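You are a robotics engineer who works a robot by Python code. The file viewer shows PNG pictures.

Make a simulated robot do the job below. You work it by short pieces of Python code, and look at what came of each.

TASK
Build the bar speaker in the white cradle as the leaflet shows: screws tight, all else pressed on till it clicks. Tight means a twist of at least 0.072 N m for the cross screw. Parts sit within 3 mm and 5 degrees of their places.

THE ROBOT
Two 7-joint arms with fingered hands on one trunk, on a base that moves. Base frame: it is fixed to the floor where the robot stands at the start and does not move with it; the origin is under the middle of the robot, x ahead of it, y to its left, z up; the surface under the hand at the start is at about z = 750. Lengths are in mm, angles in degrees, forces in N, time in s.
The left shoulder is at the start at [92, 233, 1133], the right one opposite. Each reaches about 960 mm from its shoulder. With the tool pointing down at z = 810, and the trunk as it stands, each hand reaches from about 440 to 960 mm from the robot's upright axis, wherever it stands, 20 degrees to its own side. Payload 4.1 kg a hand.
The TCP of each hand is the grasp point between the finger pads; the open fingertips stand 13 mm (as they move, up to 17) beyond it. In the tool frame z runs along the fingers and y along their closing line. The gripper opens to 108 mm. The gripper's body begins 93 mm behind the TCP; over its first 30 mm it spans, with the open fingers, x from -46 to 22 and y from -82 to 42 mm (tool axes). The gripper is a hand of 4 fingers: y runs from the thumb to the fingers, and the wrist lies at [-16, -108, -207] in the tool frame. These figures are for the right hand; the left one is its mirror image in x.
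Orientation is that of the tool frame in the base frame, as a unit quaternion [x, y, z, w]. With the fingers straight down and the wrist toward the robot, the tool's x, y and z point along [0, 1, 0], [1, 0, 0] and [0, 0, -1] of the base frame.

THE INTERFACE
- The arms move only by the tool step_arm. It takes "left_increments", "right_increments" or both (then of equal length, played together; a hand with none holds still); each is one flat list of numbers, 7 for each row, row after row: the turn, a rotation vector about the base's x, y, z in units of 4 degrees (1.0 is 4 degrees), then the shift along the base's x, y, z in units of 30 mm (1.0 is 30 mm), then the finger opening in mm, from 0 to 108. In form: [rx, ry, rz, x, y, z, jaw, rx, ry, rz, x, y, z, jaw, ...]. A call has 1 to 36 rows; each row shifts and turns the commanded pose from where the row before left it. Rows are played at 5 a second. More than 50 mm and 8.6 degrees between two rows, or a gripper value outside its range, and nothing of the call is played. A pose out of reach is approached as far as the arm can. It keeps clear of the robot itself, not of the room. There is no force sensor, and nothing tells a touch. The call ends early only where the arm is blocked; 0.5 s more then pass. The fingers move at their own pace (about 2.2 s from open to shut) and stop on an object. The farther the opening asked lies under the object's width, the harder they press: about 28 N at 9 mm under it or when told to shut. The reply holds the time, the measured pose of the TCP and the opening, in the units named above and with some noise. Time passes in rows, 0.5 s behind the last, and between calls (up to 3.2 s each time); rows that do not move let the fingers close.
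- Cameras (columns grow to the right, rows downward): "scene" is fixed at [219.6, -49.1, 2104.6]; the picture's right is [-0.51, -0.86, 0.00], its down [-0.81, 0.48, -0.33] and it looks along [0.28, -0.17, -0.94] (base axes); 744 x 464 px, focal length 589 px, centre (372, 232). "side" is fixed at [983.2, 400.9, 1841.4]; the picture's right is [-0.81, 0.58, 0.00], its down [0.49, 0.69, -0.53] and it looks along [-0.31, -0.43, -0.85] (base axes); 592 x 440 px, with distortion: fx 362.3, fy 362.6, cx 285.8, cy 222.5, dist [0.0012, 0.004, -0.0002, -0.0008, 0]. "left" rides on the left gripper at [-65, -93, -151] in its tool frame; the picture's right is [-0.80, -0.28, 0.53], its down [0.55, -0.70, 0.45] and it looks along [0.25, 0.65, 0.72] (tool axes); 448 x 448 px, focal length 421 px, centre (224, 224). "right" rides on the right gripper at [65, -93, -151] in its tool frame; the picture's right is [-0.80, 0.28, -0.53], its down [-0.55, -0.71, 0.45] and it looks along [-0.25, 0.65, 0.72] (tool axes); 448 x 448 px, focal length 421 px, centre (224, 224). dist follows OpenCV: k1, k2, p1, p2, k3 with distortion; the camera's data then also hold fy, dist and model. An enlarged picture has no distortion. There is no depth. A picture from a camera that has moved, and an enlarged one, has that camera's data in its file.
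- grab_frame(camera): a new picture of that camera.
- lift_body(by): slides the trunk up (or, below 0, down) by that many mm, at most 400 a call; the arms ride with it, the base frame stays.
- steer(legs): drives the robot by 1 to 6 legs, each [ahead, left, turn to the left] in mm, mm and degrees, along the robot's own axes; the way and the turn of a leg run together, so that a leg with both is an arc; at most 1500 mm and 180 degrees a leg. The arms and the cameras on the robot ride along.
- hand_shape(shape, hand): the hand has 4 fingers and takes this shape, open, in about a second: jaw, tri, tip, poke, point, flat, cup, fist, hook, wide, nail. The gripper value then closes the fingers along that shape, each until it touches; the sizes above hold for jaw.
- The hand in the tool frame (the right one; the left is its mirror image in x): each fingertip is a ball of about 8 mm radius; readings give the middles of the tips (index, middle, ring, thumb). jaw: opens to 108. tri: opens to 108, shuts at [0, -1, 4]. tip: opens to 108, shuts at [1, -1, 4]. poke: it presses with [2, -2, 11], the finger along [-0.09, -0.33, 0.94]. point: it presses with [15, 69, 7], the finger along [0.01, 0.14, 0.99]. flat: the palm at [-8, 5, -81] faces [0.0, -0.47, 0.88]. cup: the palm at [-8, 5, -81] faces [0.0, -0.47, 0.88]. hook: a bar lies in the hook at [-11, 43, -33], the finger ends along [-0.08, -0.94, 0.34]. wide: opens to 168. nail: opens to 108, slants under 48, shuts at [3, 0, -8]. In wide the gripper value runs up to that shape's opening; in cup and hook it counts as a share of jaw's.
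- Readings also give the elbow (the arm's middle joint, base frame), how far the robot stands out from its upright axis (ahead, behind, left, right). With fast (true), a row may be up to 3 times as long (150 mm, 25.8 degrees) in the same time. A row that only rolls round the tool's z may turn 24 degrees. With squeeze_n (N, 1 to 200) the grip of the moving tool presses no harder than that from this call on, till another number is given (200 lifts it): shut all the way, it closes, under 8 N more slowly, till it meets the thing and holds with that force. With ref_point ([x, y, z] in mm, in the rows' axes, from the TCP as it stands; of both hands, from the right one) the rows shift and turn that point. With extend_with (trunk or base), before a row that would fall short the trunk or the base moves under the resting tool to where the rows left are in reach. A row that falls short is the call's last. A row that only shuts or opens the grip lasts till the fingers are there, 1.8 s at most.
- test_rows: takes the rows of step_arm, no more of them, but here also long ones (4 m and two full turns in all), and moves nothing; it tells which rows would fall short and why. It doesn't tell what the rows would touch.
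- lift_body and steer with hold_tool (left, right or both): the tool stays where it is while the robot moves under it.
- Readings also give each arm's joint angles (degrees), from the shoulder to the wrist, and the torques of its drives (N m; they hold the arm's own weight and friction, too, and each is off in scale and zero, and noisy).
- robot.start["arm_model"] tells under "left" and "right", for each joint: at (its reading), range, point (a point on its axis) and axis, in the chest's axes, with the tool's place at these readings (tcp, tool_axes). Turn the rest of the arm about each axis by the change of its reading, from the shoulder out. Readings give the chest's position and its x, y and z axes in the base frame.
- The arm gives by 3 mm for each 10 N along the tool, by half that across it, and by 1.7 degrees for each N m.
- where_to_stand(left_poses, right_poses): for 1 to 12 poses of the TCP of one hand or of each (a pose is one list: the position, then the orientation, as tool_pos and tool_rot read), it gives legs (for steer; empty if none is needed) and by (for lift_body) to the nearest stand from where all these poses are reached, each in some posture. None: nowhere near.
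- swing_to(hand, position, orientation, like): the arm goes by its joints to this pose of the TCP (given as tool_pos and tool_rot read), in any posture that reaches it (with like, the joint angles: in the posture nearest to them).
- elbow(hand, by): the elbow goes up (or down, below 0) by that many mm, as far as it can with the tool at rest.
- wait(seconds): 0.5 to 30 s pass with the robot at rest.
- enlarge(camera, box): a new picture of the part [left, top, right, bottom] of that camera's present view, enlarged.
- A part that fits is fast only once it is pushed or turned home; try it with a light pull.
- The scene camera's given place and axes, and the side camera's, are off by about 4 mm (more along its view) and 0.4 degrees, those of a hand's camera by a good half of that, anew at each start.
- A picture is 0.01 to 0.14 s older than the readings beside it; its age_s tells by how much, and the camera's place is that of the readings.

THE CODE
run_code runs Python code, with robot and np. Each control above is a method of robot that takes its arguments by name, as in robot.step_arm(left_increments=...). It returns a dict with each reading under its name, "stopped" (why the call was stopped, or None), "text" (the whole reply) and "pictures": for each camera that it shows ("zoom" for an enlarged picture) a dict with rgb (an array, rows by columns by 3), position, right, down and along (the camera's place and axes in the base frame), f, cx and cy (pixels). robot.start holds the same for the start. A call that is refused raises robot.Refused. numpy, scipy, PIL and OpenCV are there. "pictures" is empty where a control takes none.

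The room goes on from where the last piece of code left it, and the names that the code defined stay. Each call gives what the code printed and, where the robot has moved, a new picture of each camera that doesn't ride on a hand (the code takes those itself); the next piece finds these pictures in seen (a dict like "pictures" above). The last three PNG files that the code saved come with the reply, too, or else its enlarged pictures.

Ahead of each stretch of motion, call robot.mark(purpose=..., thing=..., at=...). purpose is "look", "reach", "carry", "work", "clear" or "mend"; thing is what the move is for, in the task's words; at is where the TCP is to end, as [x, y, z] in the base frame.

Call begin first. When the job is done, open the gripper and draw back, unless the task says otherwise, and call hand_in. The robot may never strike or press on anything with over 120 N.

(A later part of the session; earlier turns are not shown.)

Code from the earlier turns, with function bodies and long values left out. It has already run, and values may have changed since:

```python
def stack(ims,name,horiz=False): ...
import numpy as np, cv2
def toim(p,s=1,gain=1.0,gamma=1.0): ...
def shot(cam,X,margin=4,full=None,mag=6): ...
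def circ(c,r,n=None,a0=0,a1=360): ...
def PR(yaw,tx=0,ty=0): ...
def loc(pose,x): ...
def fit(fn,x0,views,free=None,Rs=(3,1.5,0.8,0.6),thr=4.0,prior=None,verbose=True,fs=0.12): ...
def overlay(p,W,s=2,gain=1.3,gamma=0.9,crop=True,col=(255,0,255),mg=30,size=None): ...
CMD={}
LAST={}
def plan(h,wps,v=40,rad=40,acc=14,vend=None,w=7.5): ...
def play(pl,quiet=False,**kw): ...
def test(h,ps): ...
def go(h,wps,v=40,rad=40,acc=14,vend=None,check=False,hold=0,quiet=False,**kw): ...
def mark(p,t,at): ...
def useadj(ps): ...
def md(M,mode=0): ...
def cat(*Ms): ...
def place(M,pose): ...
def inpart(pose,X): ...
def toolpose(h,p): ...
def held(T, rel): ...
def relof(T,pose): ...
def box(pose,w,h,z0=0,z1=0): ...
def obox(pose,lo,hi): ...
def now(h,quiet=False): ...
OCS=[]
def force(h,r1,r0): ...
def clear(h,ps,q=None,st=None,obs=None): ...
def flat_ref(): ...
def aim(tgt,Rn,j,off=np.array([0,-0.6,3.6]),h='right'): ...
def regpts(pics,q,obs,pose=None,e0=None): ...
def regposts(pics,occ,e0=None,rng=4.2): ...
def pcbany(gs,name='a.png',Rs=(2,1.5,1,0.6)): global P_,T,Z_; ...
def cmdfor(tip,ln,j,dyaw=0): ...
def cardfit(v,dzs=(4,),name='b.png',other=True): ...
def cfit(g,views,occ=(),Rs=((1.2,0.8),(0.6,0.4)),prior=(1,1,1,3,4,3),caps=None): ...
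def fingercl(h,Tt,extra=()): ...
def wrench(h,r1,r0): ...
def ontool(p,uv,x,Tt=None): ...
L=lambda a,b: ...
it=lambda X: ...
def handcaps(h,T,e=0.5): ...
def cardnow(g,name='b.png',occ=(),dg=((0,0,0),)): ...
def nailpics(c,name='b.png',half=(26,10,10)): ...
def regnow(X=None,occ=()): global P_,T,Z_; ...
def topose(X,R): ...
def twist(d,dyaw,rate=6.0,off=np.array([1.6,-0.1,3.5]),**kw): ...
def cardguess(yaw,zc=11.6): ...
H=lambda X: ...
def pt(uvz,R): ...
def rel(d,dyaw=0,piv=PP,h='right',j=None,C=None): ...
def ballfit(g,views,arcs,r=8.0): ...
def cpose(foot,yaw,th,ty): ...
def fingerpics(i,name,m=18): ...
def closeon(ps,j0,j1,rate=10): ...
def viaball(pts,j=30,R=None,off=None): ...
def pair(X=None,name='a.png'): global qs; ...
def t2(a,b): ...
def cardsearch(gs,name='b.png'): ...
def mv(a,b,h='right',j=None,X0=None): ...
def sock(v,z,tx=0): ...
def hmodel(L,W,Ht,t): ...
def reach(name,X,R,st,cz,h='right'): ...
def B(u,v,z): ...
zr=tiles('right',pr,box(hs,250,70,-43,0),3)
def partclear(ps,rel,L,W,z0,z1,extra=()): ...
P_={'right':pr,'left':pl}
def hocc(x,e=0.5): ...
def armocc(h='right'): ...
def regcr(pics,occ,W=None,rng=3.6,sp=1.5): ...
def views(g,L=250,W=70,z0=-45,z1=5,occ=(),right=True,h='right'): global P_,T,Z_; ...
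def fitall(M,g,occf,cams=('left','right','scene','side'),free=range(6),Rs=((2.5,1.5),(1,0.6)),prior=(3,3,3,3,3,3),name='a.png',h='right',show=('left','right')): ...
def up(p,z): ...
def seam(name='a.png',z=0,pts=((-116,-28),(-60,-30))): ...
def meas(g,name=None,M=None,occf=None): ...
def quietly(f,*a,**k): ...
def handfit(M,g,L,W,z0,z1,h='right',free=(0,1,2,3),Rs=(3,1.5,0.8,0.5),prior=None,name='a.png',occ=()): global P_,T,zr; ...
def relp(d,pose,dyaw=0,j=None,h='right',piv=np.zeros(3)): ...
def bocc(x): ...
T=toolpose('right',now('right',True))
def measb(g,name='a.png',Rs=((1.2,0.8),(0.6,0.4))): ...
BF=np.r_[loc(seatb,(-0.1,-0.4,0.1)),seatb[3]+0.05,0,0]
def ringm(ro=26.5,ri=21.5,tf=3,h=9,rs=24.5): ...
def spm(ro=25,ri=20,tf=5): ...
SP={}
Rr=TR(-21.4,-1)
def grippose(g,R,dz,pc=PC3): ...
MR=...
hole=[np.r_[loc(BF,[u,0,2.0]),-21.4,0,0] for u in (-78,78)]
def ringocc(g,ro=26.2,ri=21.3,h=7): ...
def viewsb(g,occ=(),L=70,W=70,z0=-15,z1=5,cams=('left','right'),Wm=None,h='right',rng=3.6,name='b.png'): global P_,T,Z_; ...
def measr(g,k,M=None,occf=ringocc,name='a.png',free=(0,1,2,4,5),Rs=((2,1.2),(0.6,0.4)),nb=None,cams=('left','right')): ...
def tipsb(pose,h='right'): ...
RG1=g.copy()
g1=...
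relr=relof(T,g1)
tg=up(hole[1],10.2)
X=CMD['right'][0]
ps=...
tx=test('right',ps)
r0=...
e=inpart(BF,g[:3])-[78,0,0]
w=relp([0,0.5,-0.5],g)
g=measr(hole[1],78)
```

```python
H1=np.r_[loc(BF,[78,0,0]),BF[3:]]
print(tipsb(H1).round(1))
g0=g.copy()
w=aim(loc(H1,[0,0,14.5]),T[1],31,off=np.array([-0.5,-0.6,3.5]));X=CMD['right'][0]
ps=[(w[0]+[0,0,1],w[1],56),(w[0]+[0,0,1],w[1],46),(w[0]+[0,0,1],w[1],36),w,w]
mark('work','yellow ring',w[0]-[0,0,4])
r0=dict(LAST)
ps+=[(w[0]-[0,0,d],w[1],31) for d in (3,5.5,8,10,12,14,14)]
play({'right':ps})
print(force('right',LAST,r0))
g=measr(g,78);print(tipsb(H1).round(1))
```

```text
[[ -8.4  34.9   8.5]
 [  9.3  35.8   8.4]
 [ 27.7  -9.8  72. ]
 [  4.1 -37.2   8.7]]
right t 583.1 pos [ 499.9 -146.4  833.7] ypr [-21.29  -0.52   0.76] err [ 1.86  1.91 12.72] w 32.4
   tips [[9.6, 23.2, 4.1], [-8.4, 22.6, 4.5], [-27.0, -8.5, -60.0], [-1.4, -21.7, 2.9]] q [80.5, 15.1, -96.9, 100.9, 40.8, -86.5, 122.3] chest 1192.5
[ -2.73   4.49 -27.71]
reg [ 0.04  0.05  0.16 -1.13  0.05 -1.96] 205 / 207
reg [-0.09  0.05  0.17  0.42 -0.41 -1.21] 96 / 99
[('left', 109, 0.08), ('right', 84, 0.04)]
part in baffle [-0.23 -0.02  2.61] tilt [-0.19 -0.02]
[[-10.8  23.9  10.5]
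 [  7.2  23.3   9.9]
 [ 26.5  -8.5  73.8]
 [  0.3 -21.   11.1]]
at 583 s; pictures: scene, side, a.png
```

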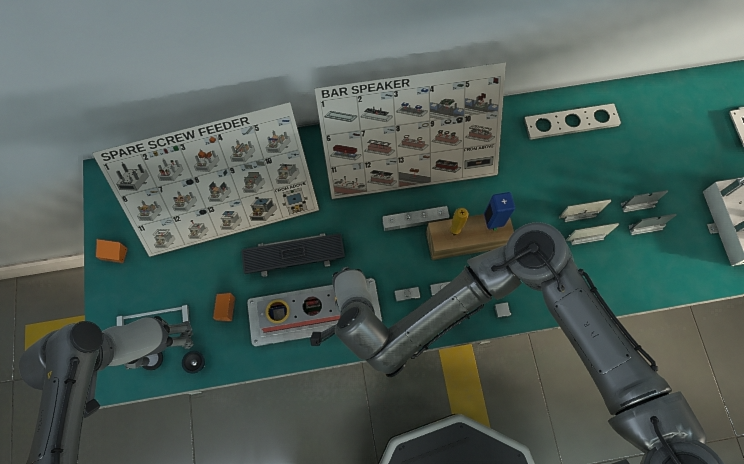

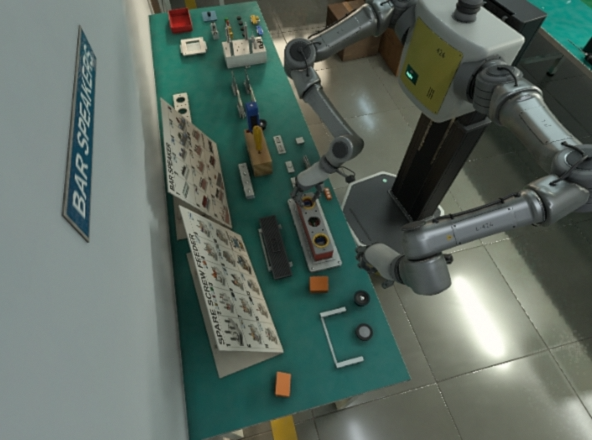

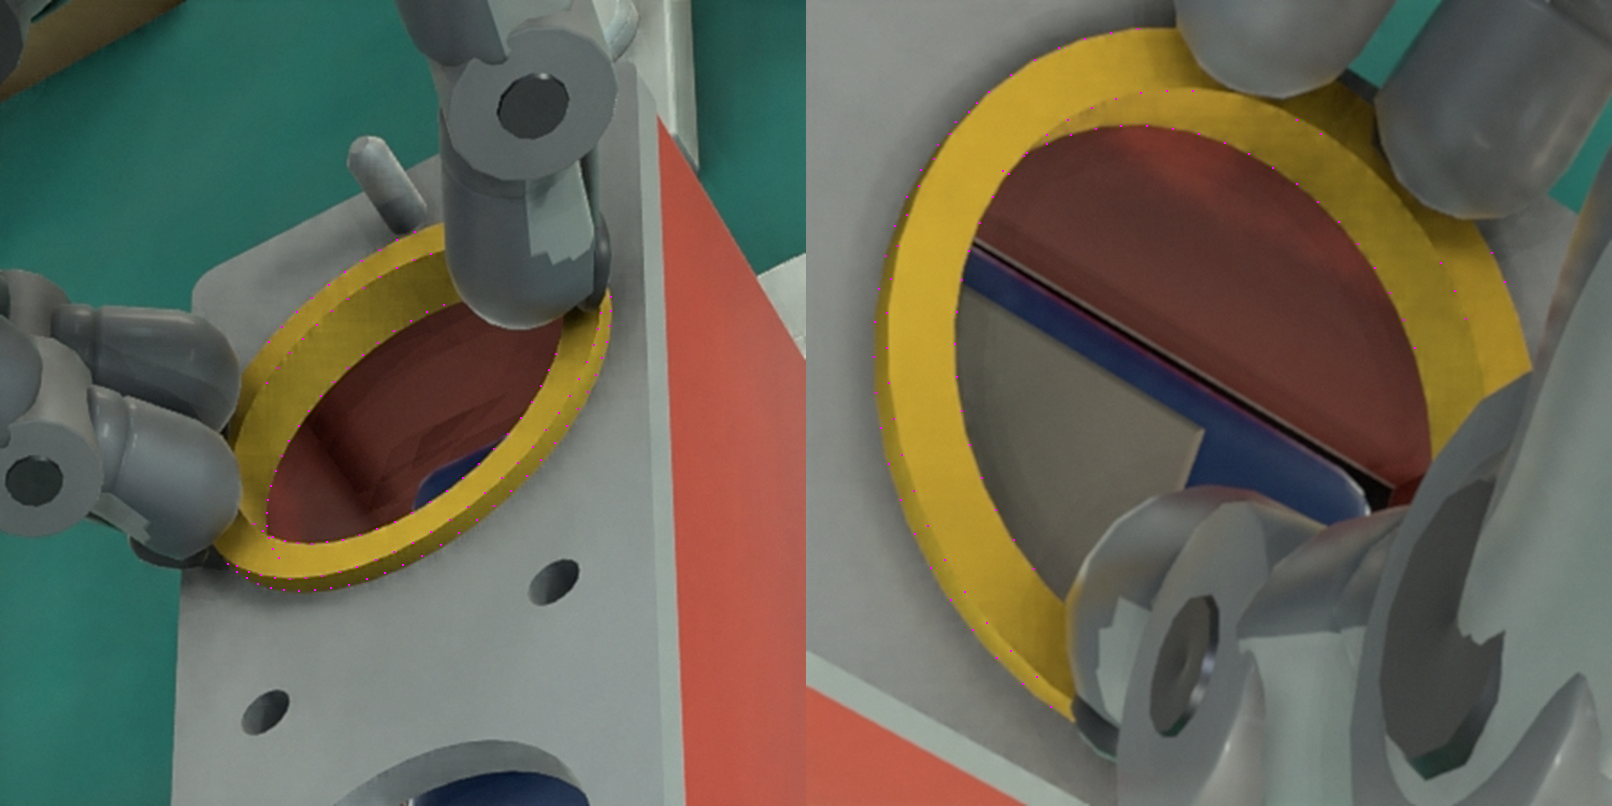

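```python
RG2=g.copy()
print(SP)
sp0=np.array([388.68,-611.24,779.67,-21.4,0,0])
X=CMD['right'][0]
Xh=grippose(sp0,Rr,14)+PR(-21.4)@[1.2,-2.8,0]
ps=plan('right',[(X+[0,0,45],None,36),(B(200,500,872),Rr,50),(B(415,505,862),Rr,62),(Xh+[0,0,40],Rr,62),(Xh,Rr,62)],v=45,rad=45,vend=4)
tx=test('right',ps);print(tx,len(ps));clear('right',ps)
```

```text
{'R': array([ 388.68, -611.24,  779.67,   24.9 ,   19.23,    5.09]), 'L': array([562.94, 210.59, 780.  ,  24.93,  19.29,   0.14]), 'P': array([613.82, 292.02, 764.08,  23.51,  18.33,   0.01])}
every row is in reach
right fingertips at the last pose, as now bent (base frame): [[413.0, -610.0, 795.0], [407.0, -626.0, 795.0], [370.0, -632.0, 858.0], [367.0, -603.0, 795.0]] 18
clear {'yellow': (74, 5, 7), 'blue': (53, 5, 15), 'leaf1': (224, 5, 0), 'leaf2': (175, 5, 17)} q [ 47.  77. -87. 121.  16. -54.  99.] err 0.0 margin 23 elbow [  32. -765. 1153.]
at 583 s; pictures: scene, side
```

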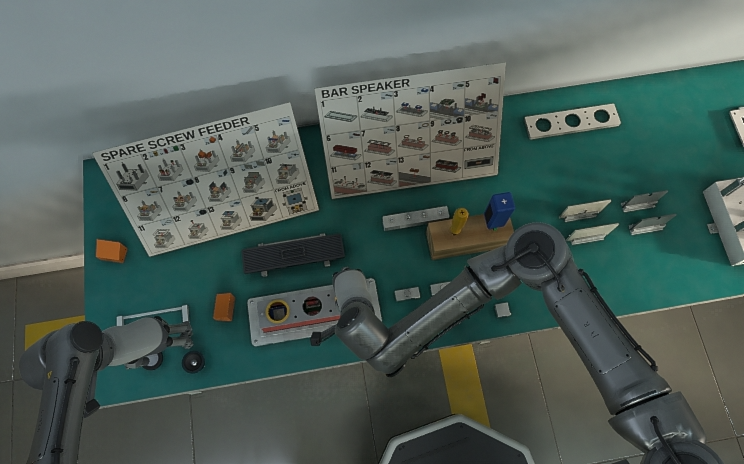

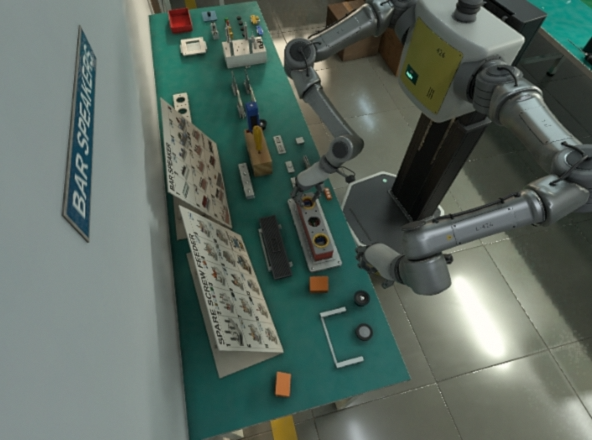

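```python
MS=spm(24.9,19.25,5)
mark('reach','speaker',Xh);play({'right':ps})
g=handfit(MS,sp0,60,60,-30,5,free=(0,1,2))
toim(P_['right'],2,1.4).save('b.png')
```

```text
right t 587.1 pos [ 388.8 -609.8  798.7] ypr [-21.35  -1.15   0.46] err [2.21 0.3  1.42] w 60.8
   tips [[9.7, 38.0, 3.7], [-8.6, 39.3, 3.9], [-27.0, -8.5, -60.0], [-3.8, -39.1, 3.2]] q [64.6, 78.0, -108.6, 120.6, 11.2, -49.4, 111.3] chest 1189.8
[ 388.15 -610.39  780.94  -21.4     0.      0.  ] inliers [(95, 200, 0.04)]
moved [-0.6  -0.8   1.27  0.    0.    0.  ]
tips in part [[-10.8, 37.0, 15.3], [7.5, 38.4, 15.0], [26.5, -10.6, 77.9], [2.8, -40.0, 14.3]]
at 587 s; pictures: scene, side, a.png, b.png
```

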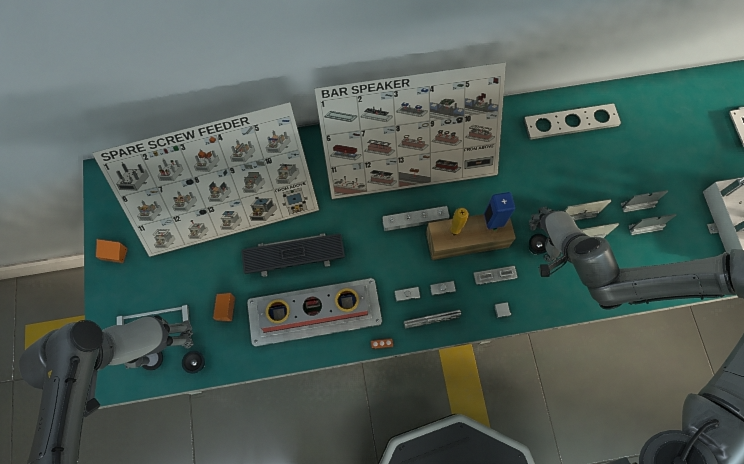

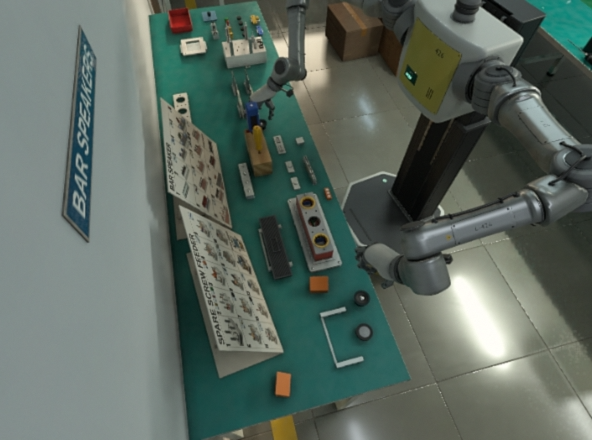

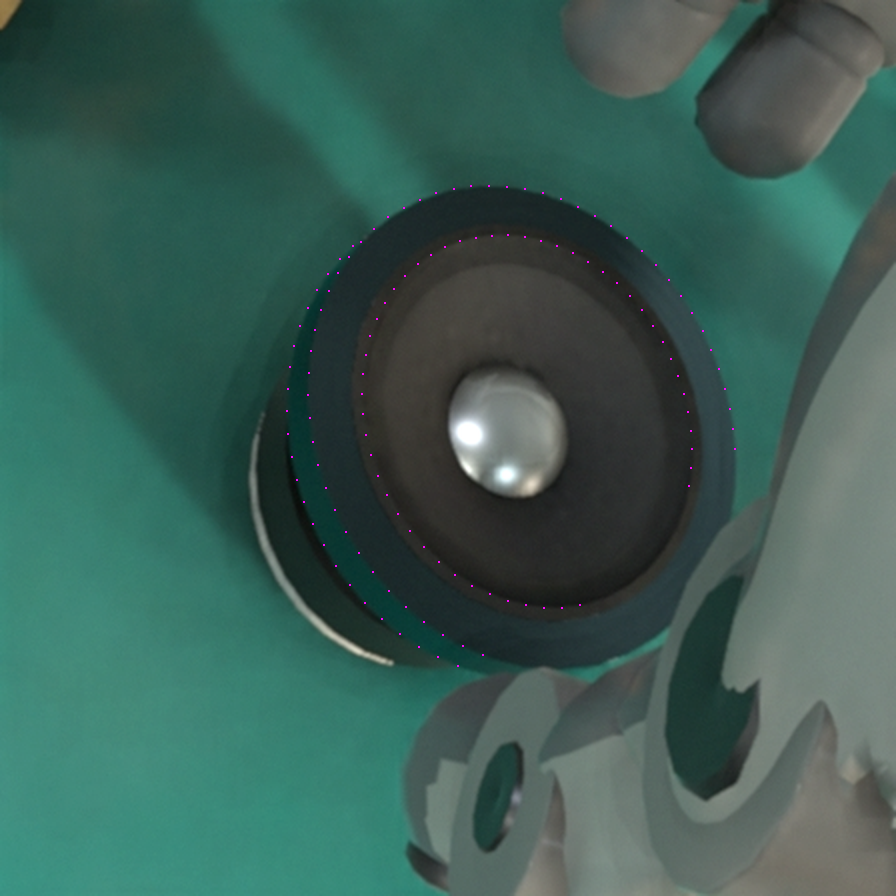

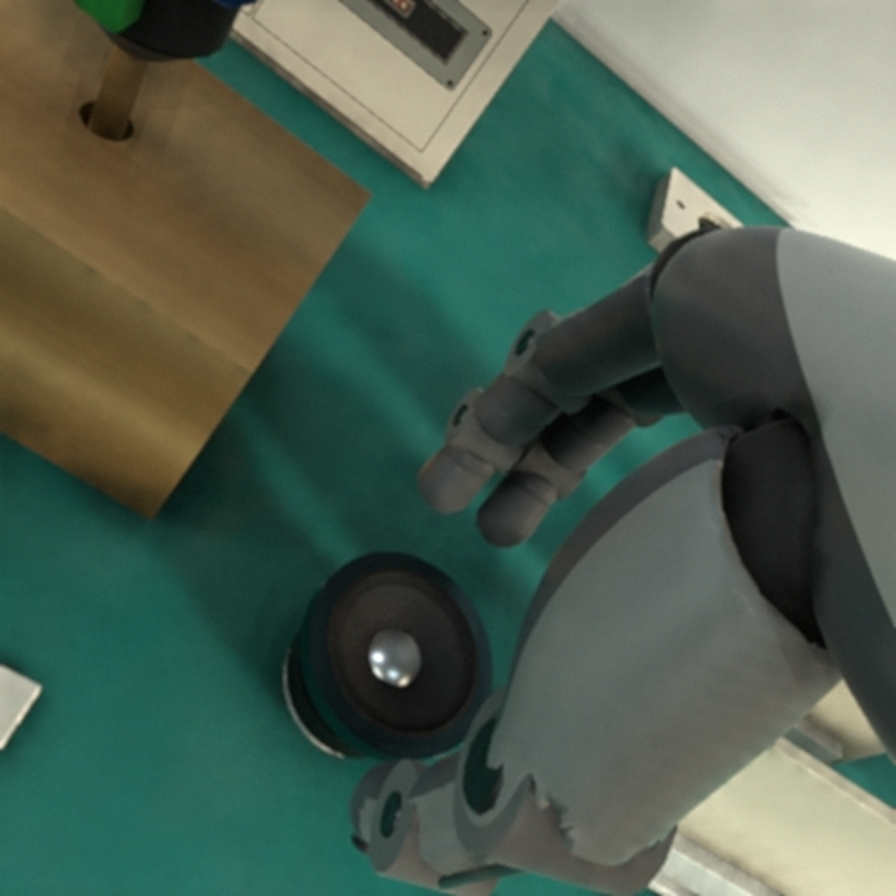

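```python
OCS[:]=handcaps('right',T,1)
def spm2(ro,ri,tf,rb,hb): return cat(md(circ((0,0,0),ro,70),0),md(circ((0,0,0),ri,60),0),md(circ((0,0,-tf),ro,70),1),md(circ((0,0,-hb),rb,60,180,290),1))
x,ms=fit(lambda x,i:place(spm2(25,x[3],x[4],x[5],29.5),np.r_[x[:3],-21.4,0,0]),[*g[:3],20.2,5,20.3],[zr],Rs=(1.2,0.7,0.4));OCS[:]=[]
MS=spm2(25,x[3],x[4],x[5],29.5);g=np.r_[x[:3],-21.4,0,0]
overlay(shot('right',box(g,60,60,-30,5),full=P_['right']),place(MS,g),s=2,crop=False,gain=2).save('b.png')
tp=tipsb(g);print(tp.round(1))
w=relp([0.3-tp[:2,0].mean()*0.8,-1.6-(tp[:2,1].mean()+tp[3,1])/2,-2.3-tp[[0,1,3],2].mean()],g)
print(w[0]-CMD['right'][0])
mark('reach','speaker',w[0])
go('right',[w],v=8,vend=3)
g=handfit(MS,g,60,60,-30,5,free=(0,1,2),Rs=(2,1.2,0.8,0.5),name=None)
tz=tipsb(g)[[0,1,3],2].mean();print(tz)
if -3.6<tz<-1.3:
    play({'right':[(w[0],w[1],25)]*3},squeeze_n=6)
    g1=handfit(MS,g,60,60,-30,5,free=(0,1,2),Rs=(2,1.2,0.8,0.5))
```

```text
[ 388.32 -610.73  780.45   20.47    5.08   20.3 ] inliers [(104, 260, 0.04)]
[[-11.1  36.7  15.8]
 [  7.2  38.1  15.5]
 [ 26.2 -10.9  78.3]
 [  2.5 -40.3  14.8]]
[ -0.81  -1.67 -17.66]
right t 588.0 pos [ 387.  -611.4  781. ] ypr [-21.35  -1.15   0.46] err [1.22 0.37 1.39] w 60.8
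   tips [[9.7, 38.0, 3.7], [-8.6, 39.3, 3.9], [-27.0, -8.5, -60.0], [-3.8, -39.1, 3.2]] q [62.3, 76.7, -108.0, 118.5, 9.2, -48.7, 112.4] chest 1189.8
[ 389.68 -611.23  779.71  -21.4     0.      0.  ] inliers [(108, 260, 0.05)]
moved [-0.03  1.44 -0.74  0.    0.    0.  ]
tips in part [[-9.1, 36.7, -1.7], [9.2, 38.1, -2.0], [28.3, -10.9, 60.8], [4.7, -40.4, -2.8]]
-2.1522508962245106
right t 589.7 pos [ 386.8 -611.7  781. ] ypr [-21.35  -1.15   0.46] err [1.02 0.07 1.39] w 44.5
   tips [[10.2, 28.4, 4.3], [-8.1, 29.3, 3.9], [-27.2, -5.5, -68.0], [-2.9, -31.8, 3.0]] q [62.2, 76.7, -108.0, 118.5, 9.2, -48.6, 112.4] chest 1189.8
[ 388.89 -610.93  779.97  -21.4     0.      0.  ] inliers [(75, 260, 0.04)]
moved [ 0.01 -0.84  0.26  0.    0.    0.  ]
tips in part [[-9.1, 27.9, -2.8], [9.2, 28.9, -2.5], [28.9, -7.3, 68.6], [4.2, -32.3, -2.8]]
at 590 s; pictures: scene, side, b.png, a.png
```

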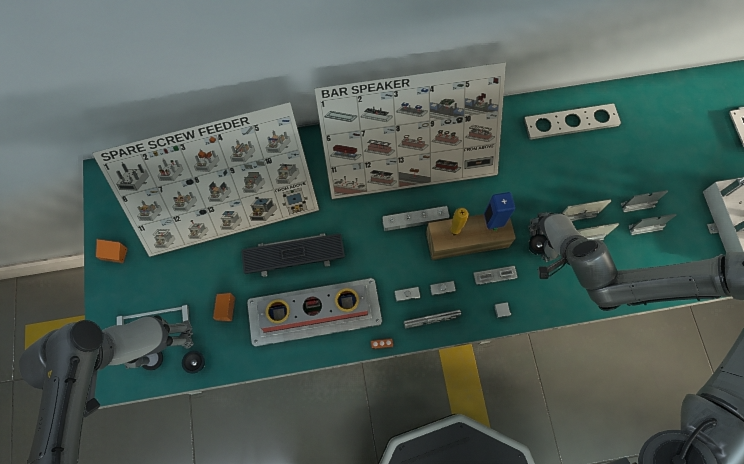

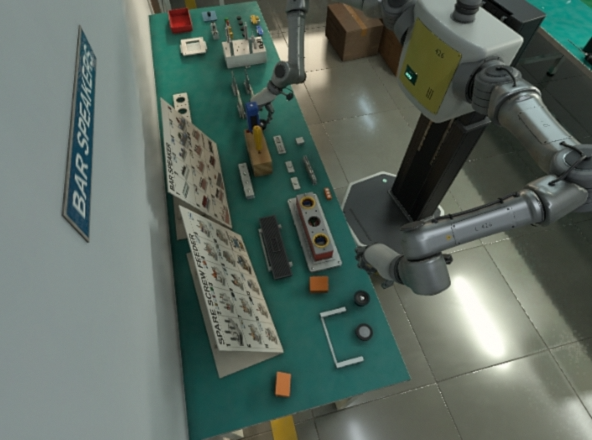

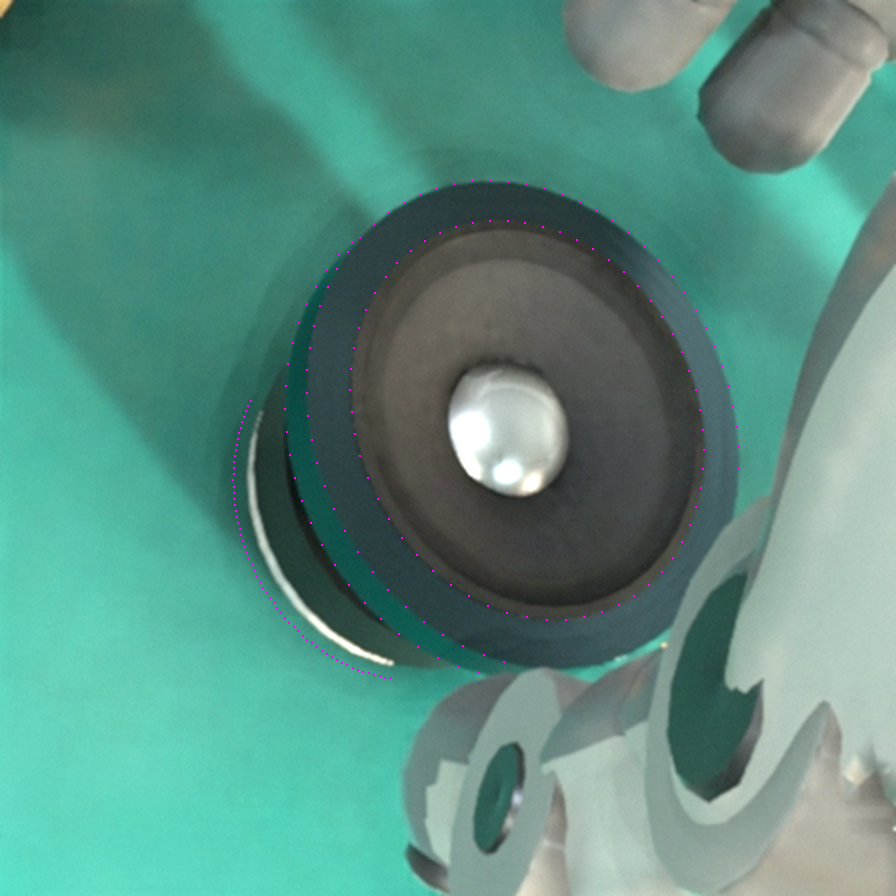

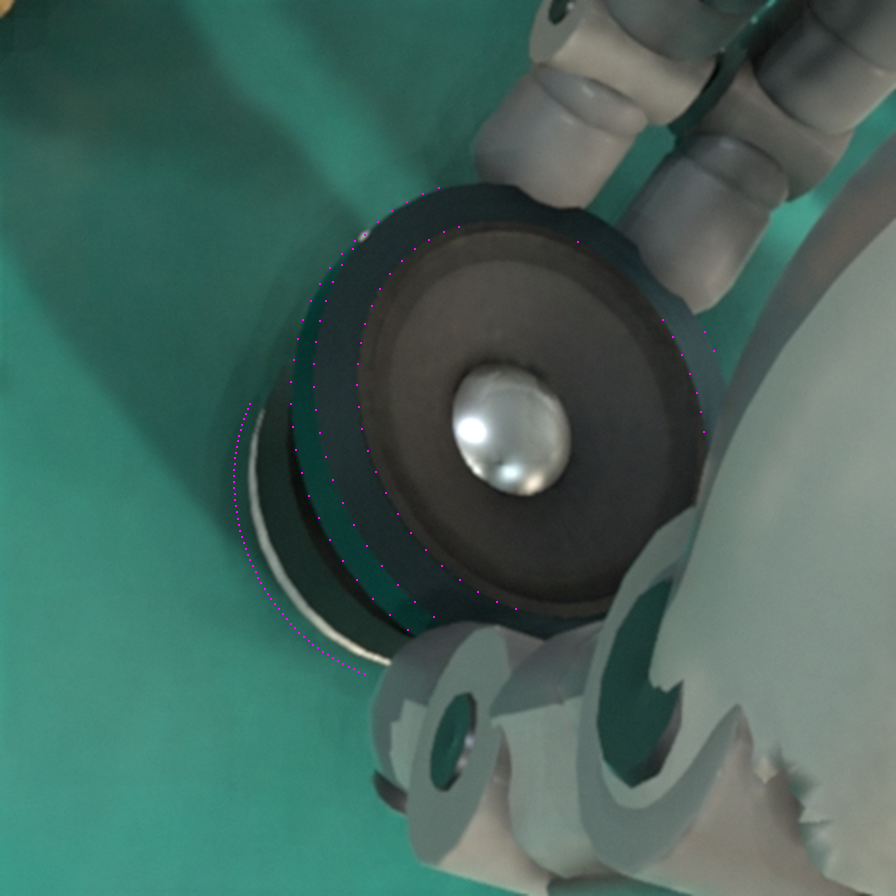

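```python
MS=spm2(25,20.45,5.05,18.8,29.5)
rels=relof(T,g1)
tg=np.r_[loc(BF,[77.8,0,37.0]),-21.4,0,0]
w=mv(np.r_[g1[:4],0,0],tg)
X=CMD['right'][0]
ps=plan('right',[(X+[0,0,45],None,None),(B(415,505,868),None,None),(B(200,500,878),None,None),(w[0]+[0,0,20],w[1],None),w],v=45,rad=45,vend=4)
tx=test('right',ps);print(tx,len(ps));clear('right',ps)
def spocc(g): return [obox(g,(-21,-21,-29.5),(21,21,0)),obox(g,(-25,-13,-5),(25,13,0)),obox(g,(-13,-25,-5),(13,25,0))]
if tx.startswith('every row'):
    mark('carry','speaker',w[0]);play({'right':ps});r0=dict(LAST)
    g=handfit(MS,held(toolpose('right',now('right',True)),rels),60,60,-30,5,free=(0,1,2,4,5),Rs=(2,1.2,0.8,0.5),name=None,prior=(3,3,3,3,3,3))
    g=measr(g,78,M=MS,occf=lambda g:spocc(g)+ringocc(RG1)+ringocc(RG2),nb='b.png');print(tipsb(g).round(1))
```

```text
every row is in reach
right fingertips at the last pose, as now bent (base frame): [[528.0, -150.0, 852.0], [522.0, -168.0, 852.0], [480.0, -172.0, 923.0], [468.0, -141.0, 852.0]] 17
clear {'yellow': (73, 5, 7), 'blue': (55, 5, 0), 'leaf1': (231, 5, 16), 'leaf2': (175, 5, 0)} q [ 81.  16. -94. 103.  42. -90. 121.] err 0.0 margin 25 elbow [ 323. -450. 1139.]
right t 593.5 pos [ 498.2 -149.2  857.3] ypr [-21.35  -1.15   0.46] err [2.23 0.2  2.48] w 43.0
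   tips [[9.2, 29.4, 5.6], [-8.1, 29.3, 3.9], [-26.8, -4.7, -70.8], [-2.9, -31.8, 3.0]] q [83.1, 16.2, -96.0, 103.9, 42.9, -88.4, 123.0] chest 1190.9
[ 500.57 -149.28  853.05  -21.45    1.95   -3.82] inliers [(121, 260, 0.09)]
moved [ 0.62  1.56 -2.88  0.    1.95 -3.82]
tips in part [[-8.8, 27.3, -1.6], [8.5, 27.3, -1.2], [32.8, -5.5, 72.5], [3.6, -33.8, 1.1]]
reg [-0.01  0.03  0.26 -0.61 -0.11 -1.7 ] 183 / 184
reg [-0.1   0.02  0.2   0.49  0.24 -1.07] 89 / 91
[('left', 139, 0.09), ('right', 101, 0.1)]
part in baffle [-1.08  0.66 36.67] tilt [ 2.01 -4.15]
[[ -8.4  28.6  -4.5]
 [  9.   28.6  -4.1]
 [ 33.6  -4.   69.4]
 [  4.2 -32.5  -1.9]]
at 594 s; pictures: scene, side, b.png, a.png
```

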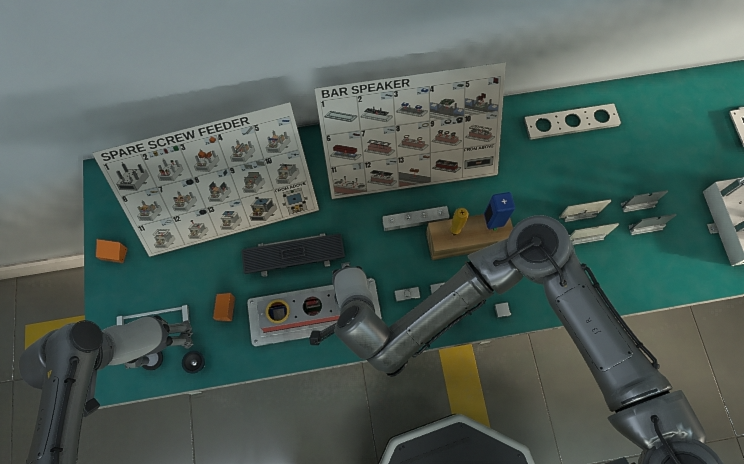

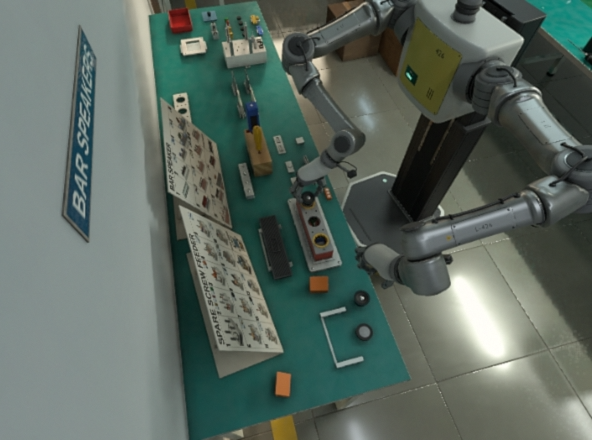

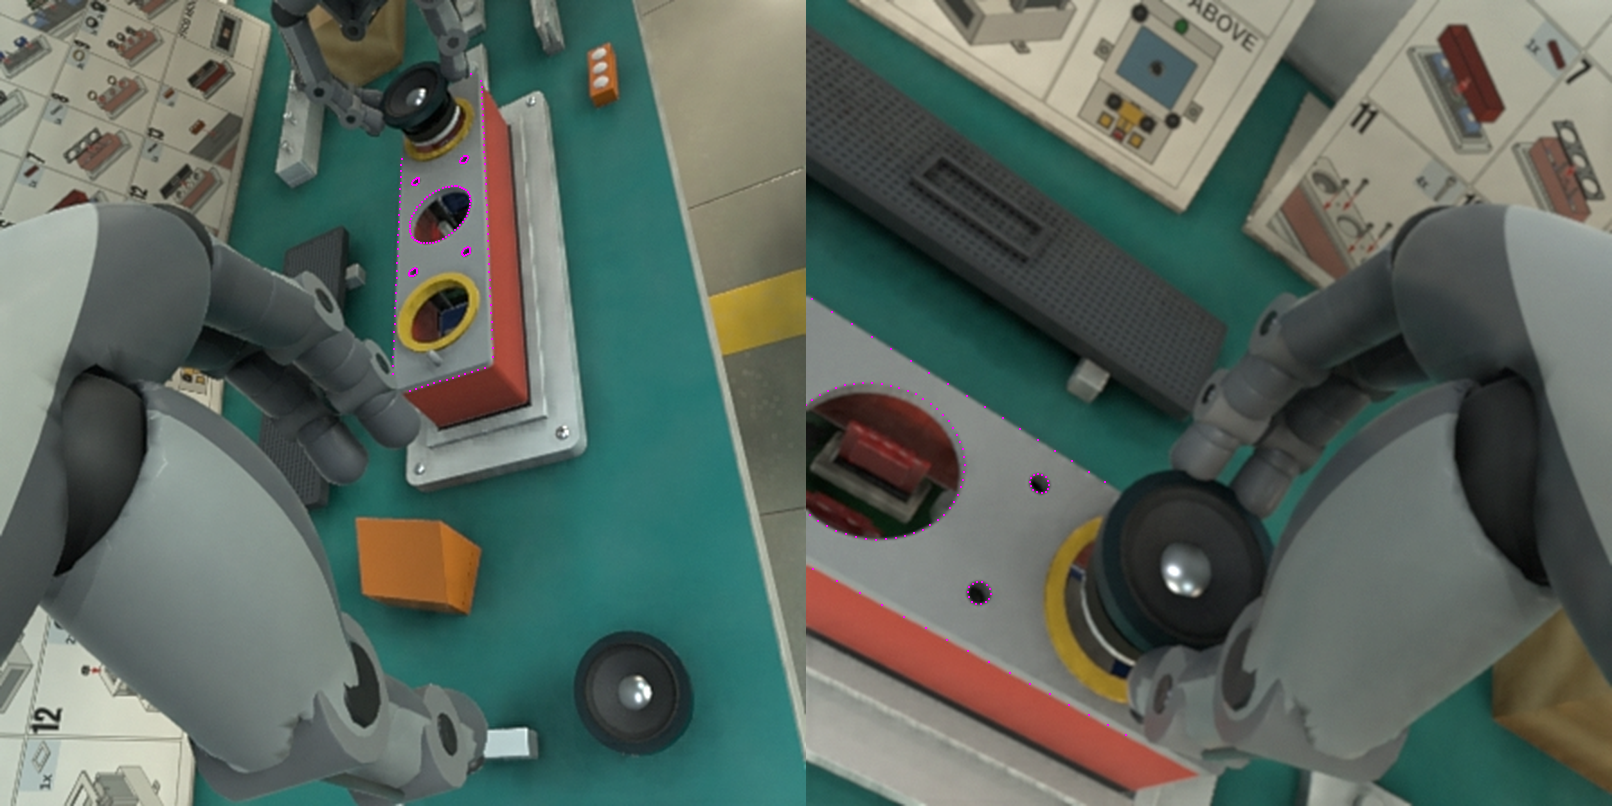

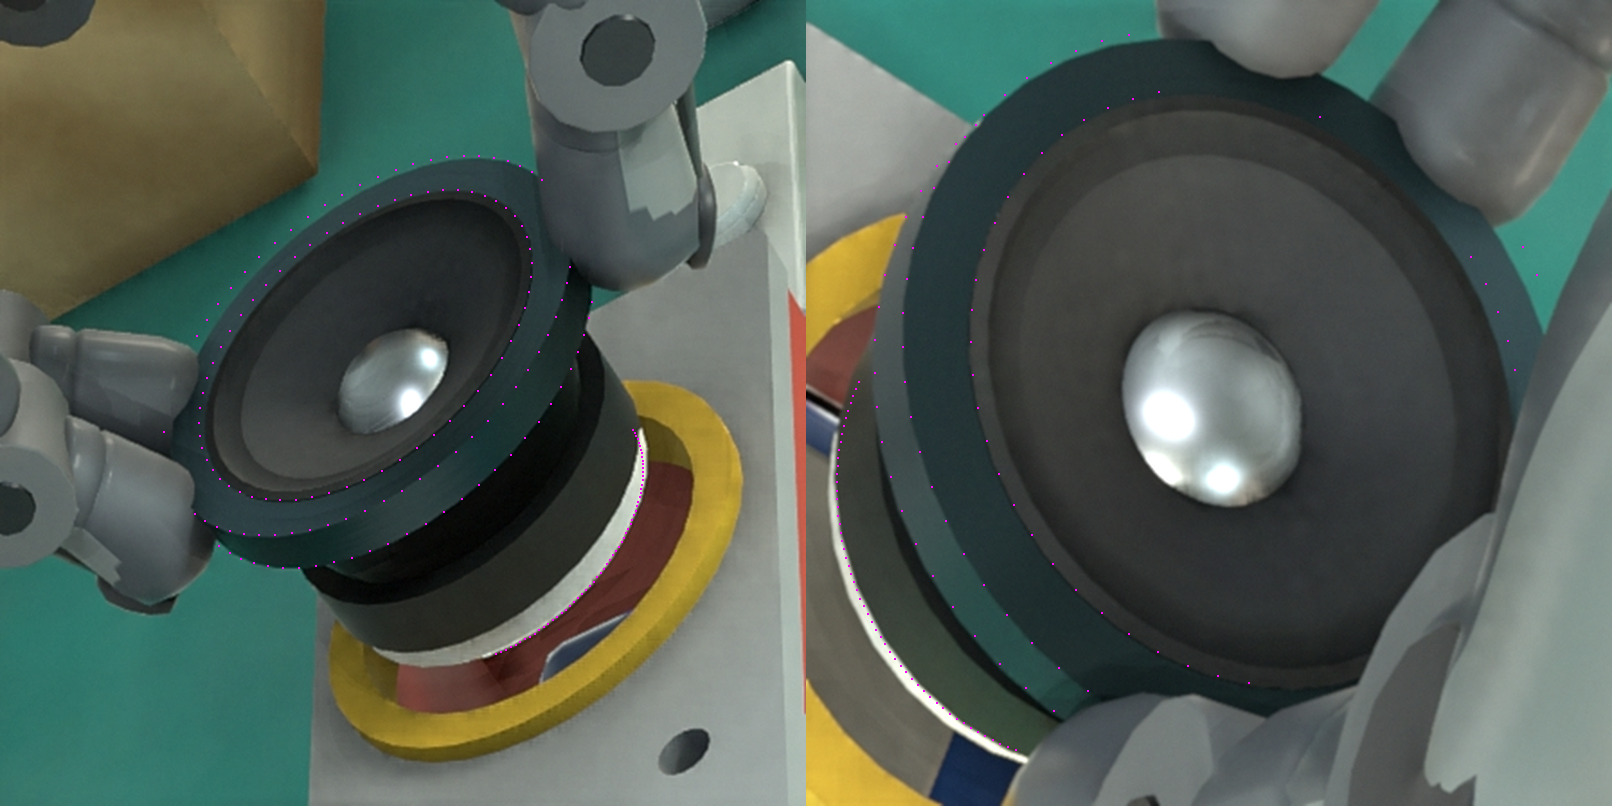

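```python
MS0=cat(md(circ((0,0,0),25,90),0),md(circ((0,0,0),20.2,60),0),md(circ((0,0,-5),25,70),1))
x=fitall(MS0,np.r_[g[:2],g[2]-0.5,g[3],0,-2],lambda x:[],cams=('left','right'),free=(0,1,2,4,5),Rs=((2.5,1.5),(1,0.5)),prior=(5,5,5,5,8,8),name='b.png');print(inpart(BF,x[:3])-[78,0,0],x[4:])
def spm3(a): return cat(md(circ((0,0,0),25,90),0),md(circ((0,0,0),a[0],60),0),md(circ((0,0,-5),25,70),1),md(circ((0,0,-a[2]),a[1],60),1),md(circ((0,0,-a[4]),a[3],60,190,280),1))
OCS[:]=handcaps('right',T,1)
y,ms=fit(lambda y,i:place(spm3(y[6:]),y[:6]),[*x,20.2,20,26,18,29.5],[Z_['left'],Z_['right']],free=(0,1,2,4,5,6,7,8,9),Rs=(1.5,1,0.5));OCS[:]=[]
print(inpart(BF,y[:3])-[78,0,0])
stack([overlay(shot(c,box(x,56,56,-30,2),full=P_[c]) if 0 else (lambda q:(useadj([q]),q)[1])(shot(c,box(x,50,50,-30,2),full=P_[c])),place(spm3(y[6:]),y[:6]),s=1.8,crop=False,gain=2) for c in ('left','right')],'a.png',True)
```

```text
[('left', 121, 0.08), ('right', 72, 0.06)]
[-1.04  0.39 36.3 ] [ 0.52 -3.36]
[ 499.85 -147.94  854.45  -21.45    0.62   -3.3    20.45   19.91   24.78   17.98   29.5 ] inliers [(223, 340, 0.06), (139, 340, 0.09)]
[-1.05  0.48 36.28]
at 594 s; pictures: b.png, a.png
```

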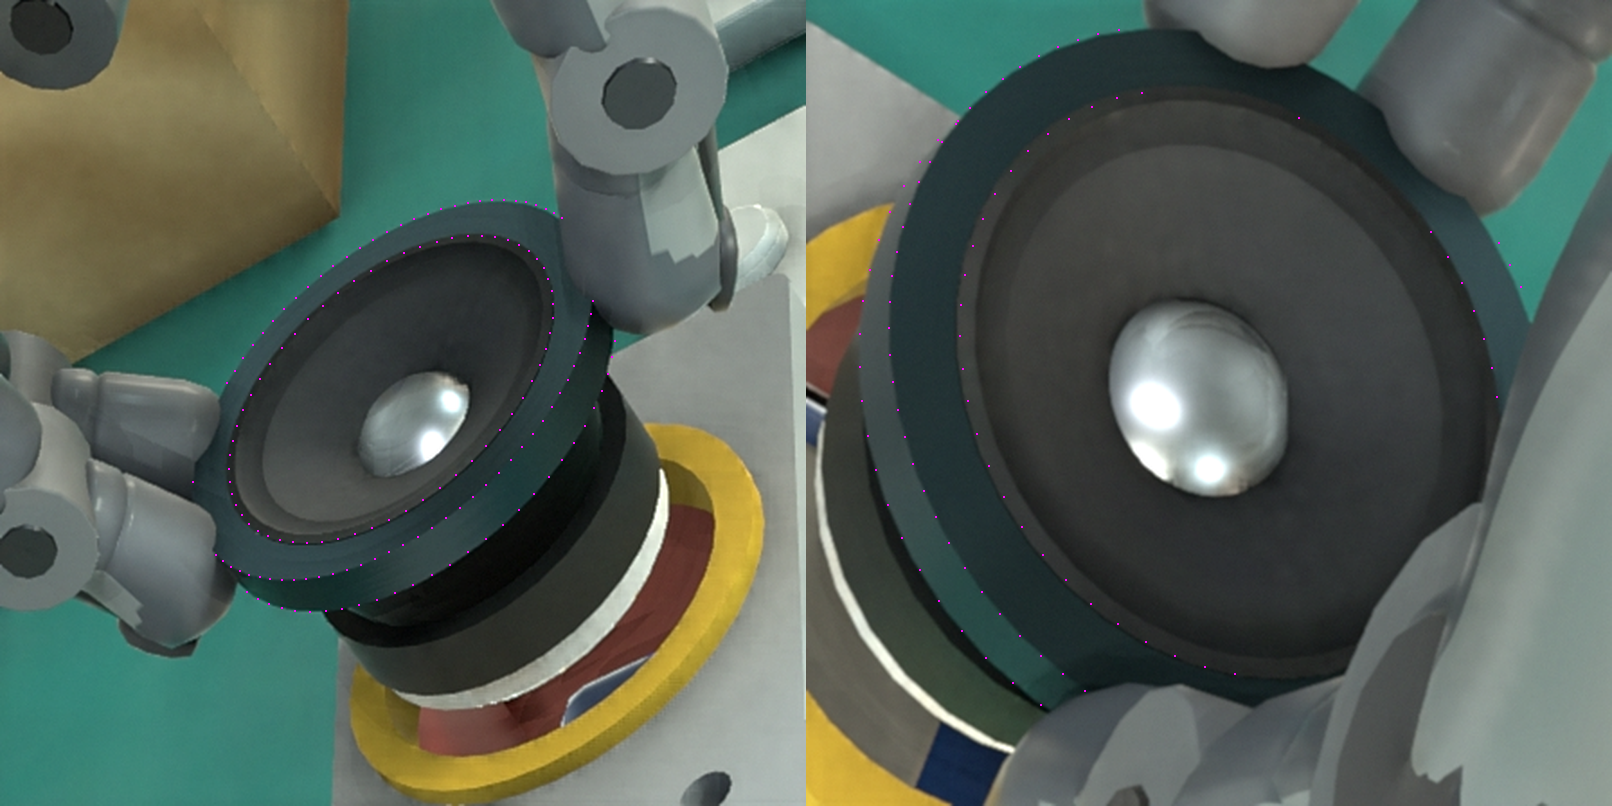

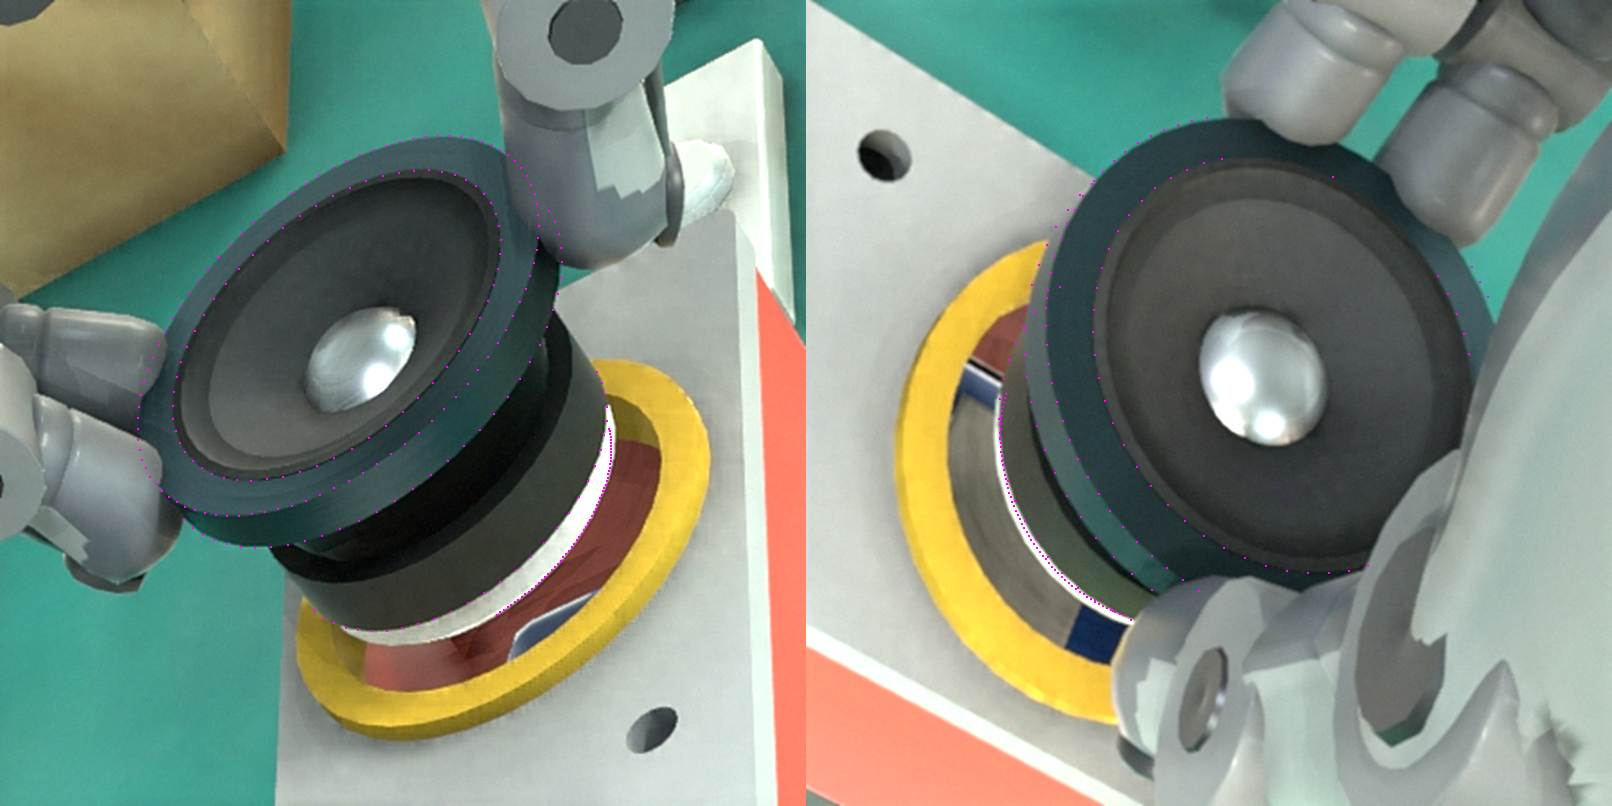

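```python
MS=cat(md(circ((0,0,0),25,90),0),md(circ((0,0,0),20.4,60),0),md(circ((0,0,-5),25,70),1))
g=y[:6].copy()
A=np.r_[loc(BF,[77.9,0,32.5]),g[3],0,0.7];w1=mv(g,A);w2=mv(g,up(A,-21.5))
ps=plan('right',[w1,w2],v=6,rad=2,acc=4,vend=3);print(len(ps),test('right',ps))
mark('carry','speaker',w2[0]);play({'right':ps});print(force('right',LAST,r0))
occS=lambda g:spocc(g)+ringocc(RG1)+ringocc(RG2)
g=measr(up(A,-21.5),78,M=MS,occf=occS);print(tipsb(H1).round(1))
```

```text
8 every row is in reach
right fingertips at the last pose, as now bent (base frame): [[528.0, -151.0, 826.0], [521.0, -168.0, 826.0], [480.0, -178.0, 899.0], [467.0, -141.0, 827.0]]
right t 595.5 pos [ 497.6 -150.2  831.9] ypr [-21.31  -0.71   4.09] err [2.44 0.01 2.45] w 42.2
   tips [[9.2, 29.4, 5.6], [-8.1, 29.3, 3.9], [-26.8, -4.7, -70.8], [-2.9, -30.2, 3.6]] q [80.0, 17.2, -97.7, 103.8, 38.0, -84.6, 125.6] chest 1190.9
[-0.62 -0.53 -1.69]
reg [ 0.01  0.02  0.23 -0.75 -0.02 -1.58] 186 / 190
reg [-0.1   0.03  0.16  0.53 -0.18 -1.58] 89 / 91
[('left', 132, 0.06), ('right', 77, 0.04)]
part in baffle [ 0.91 -0.02 11.56] tilt [-0.18  1.69]
[[ -7.4  28.7   8.6]
 [ 10.   28.6   9.1]
 [ 33.9  -6.4  81.9]
 [  4.8 -30.9   9. ]]
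at 595 s; pictures: scene, side, a.png
```

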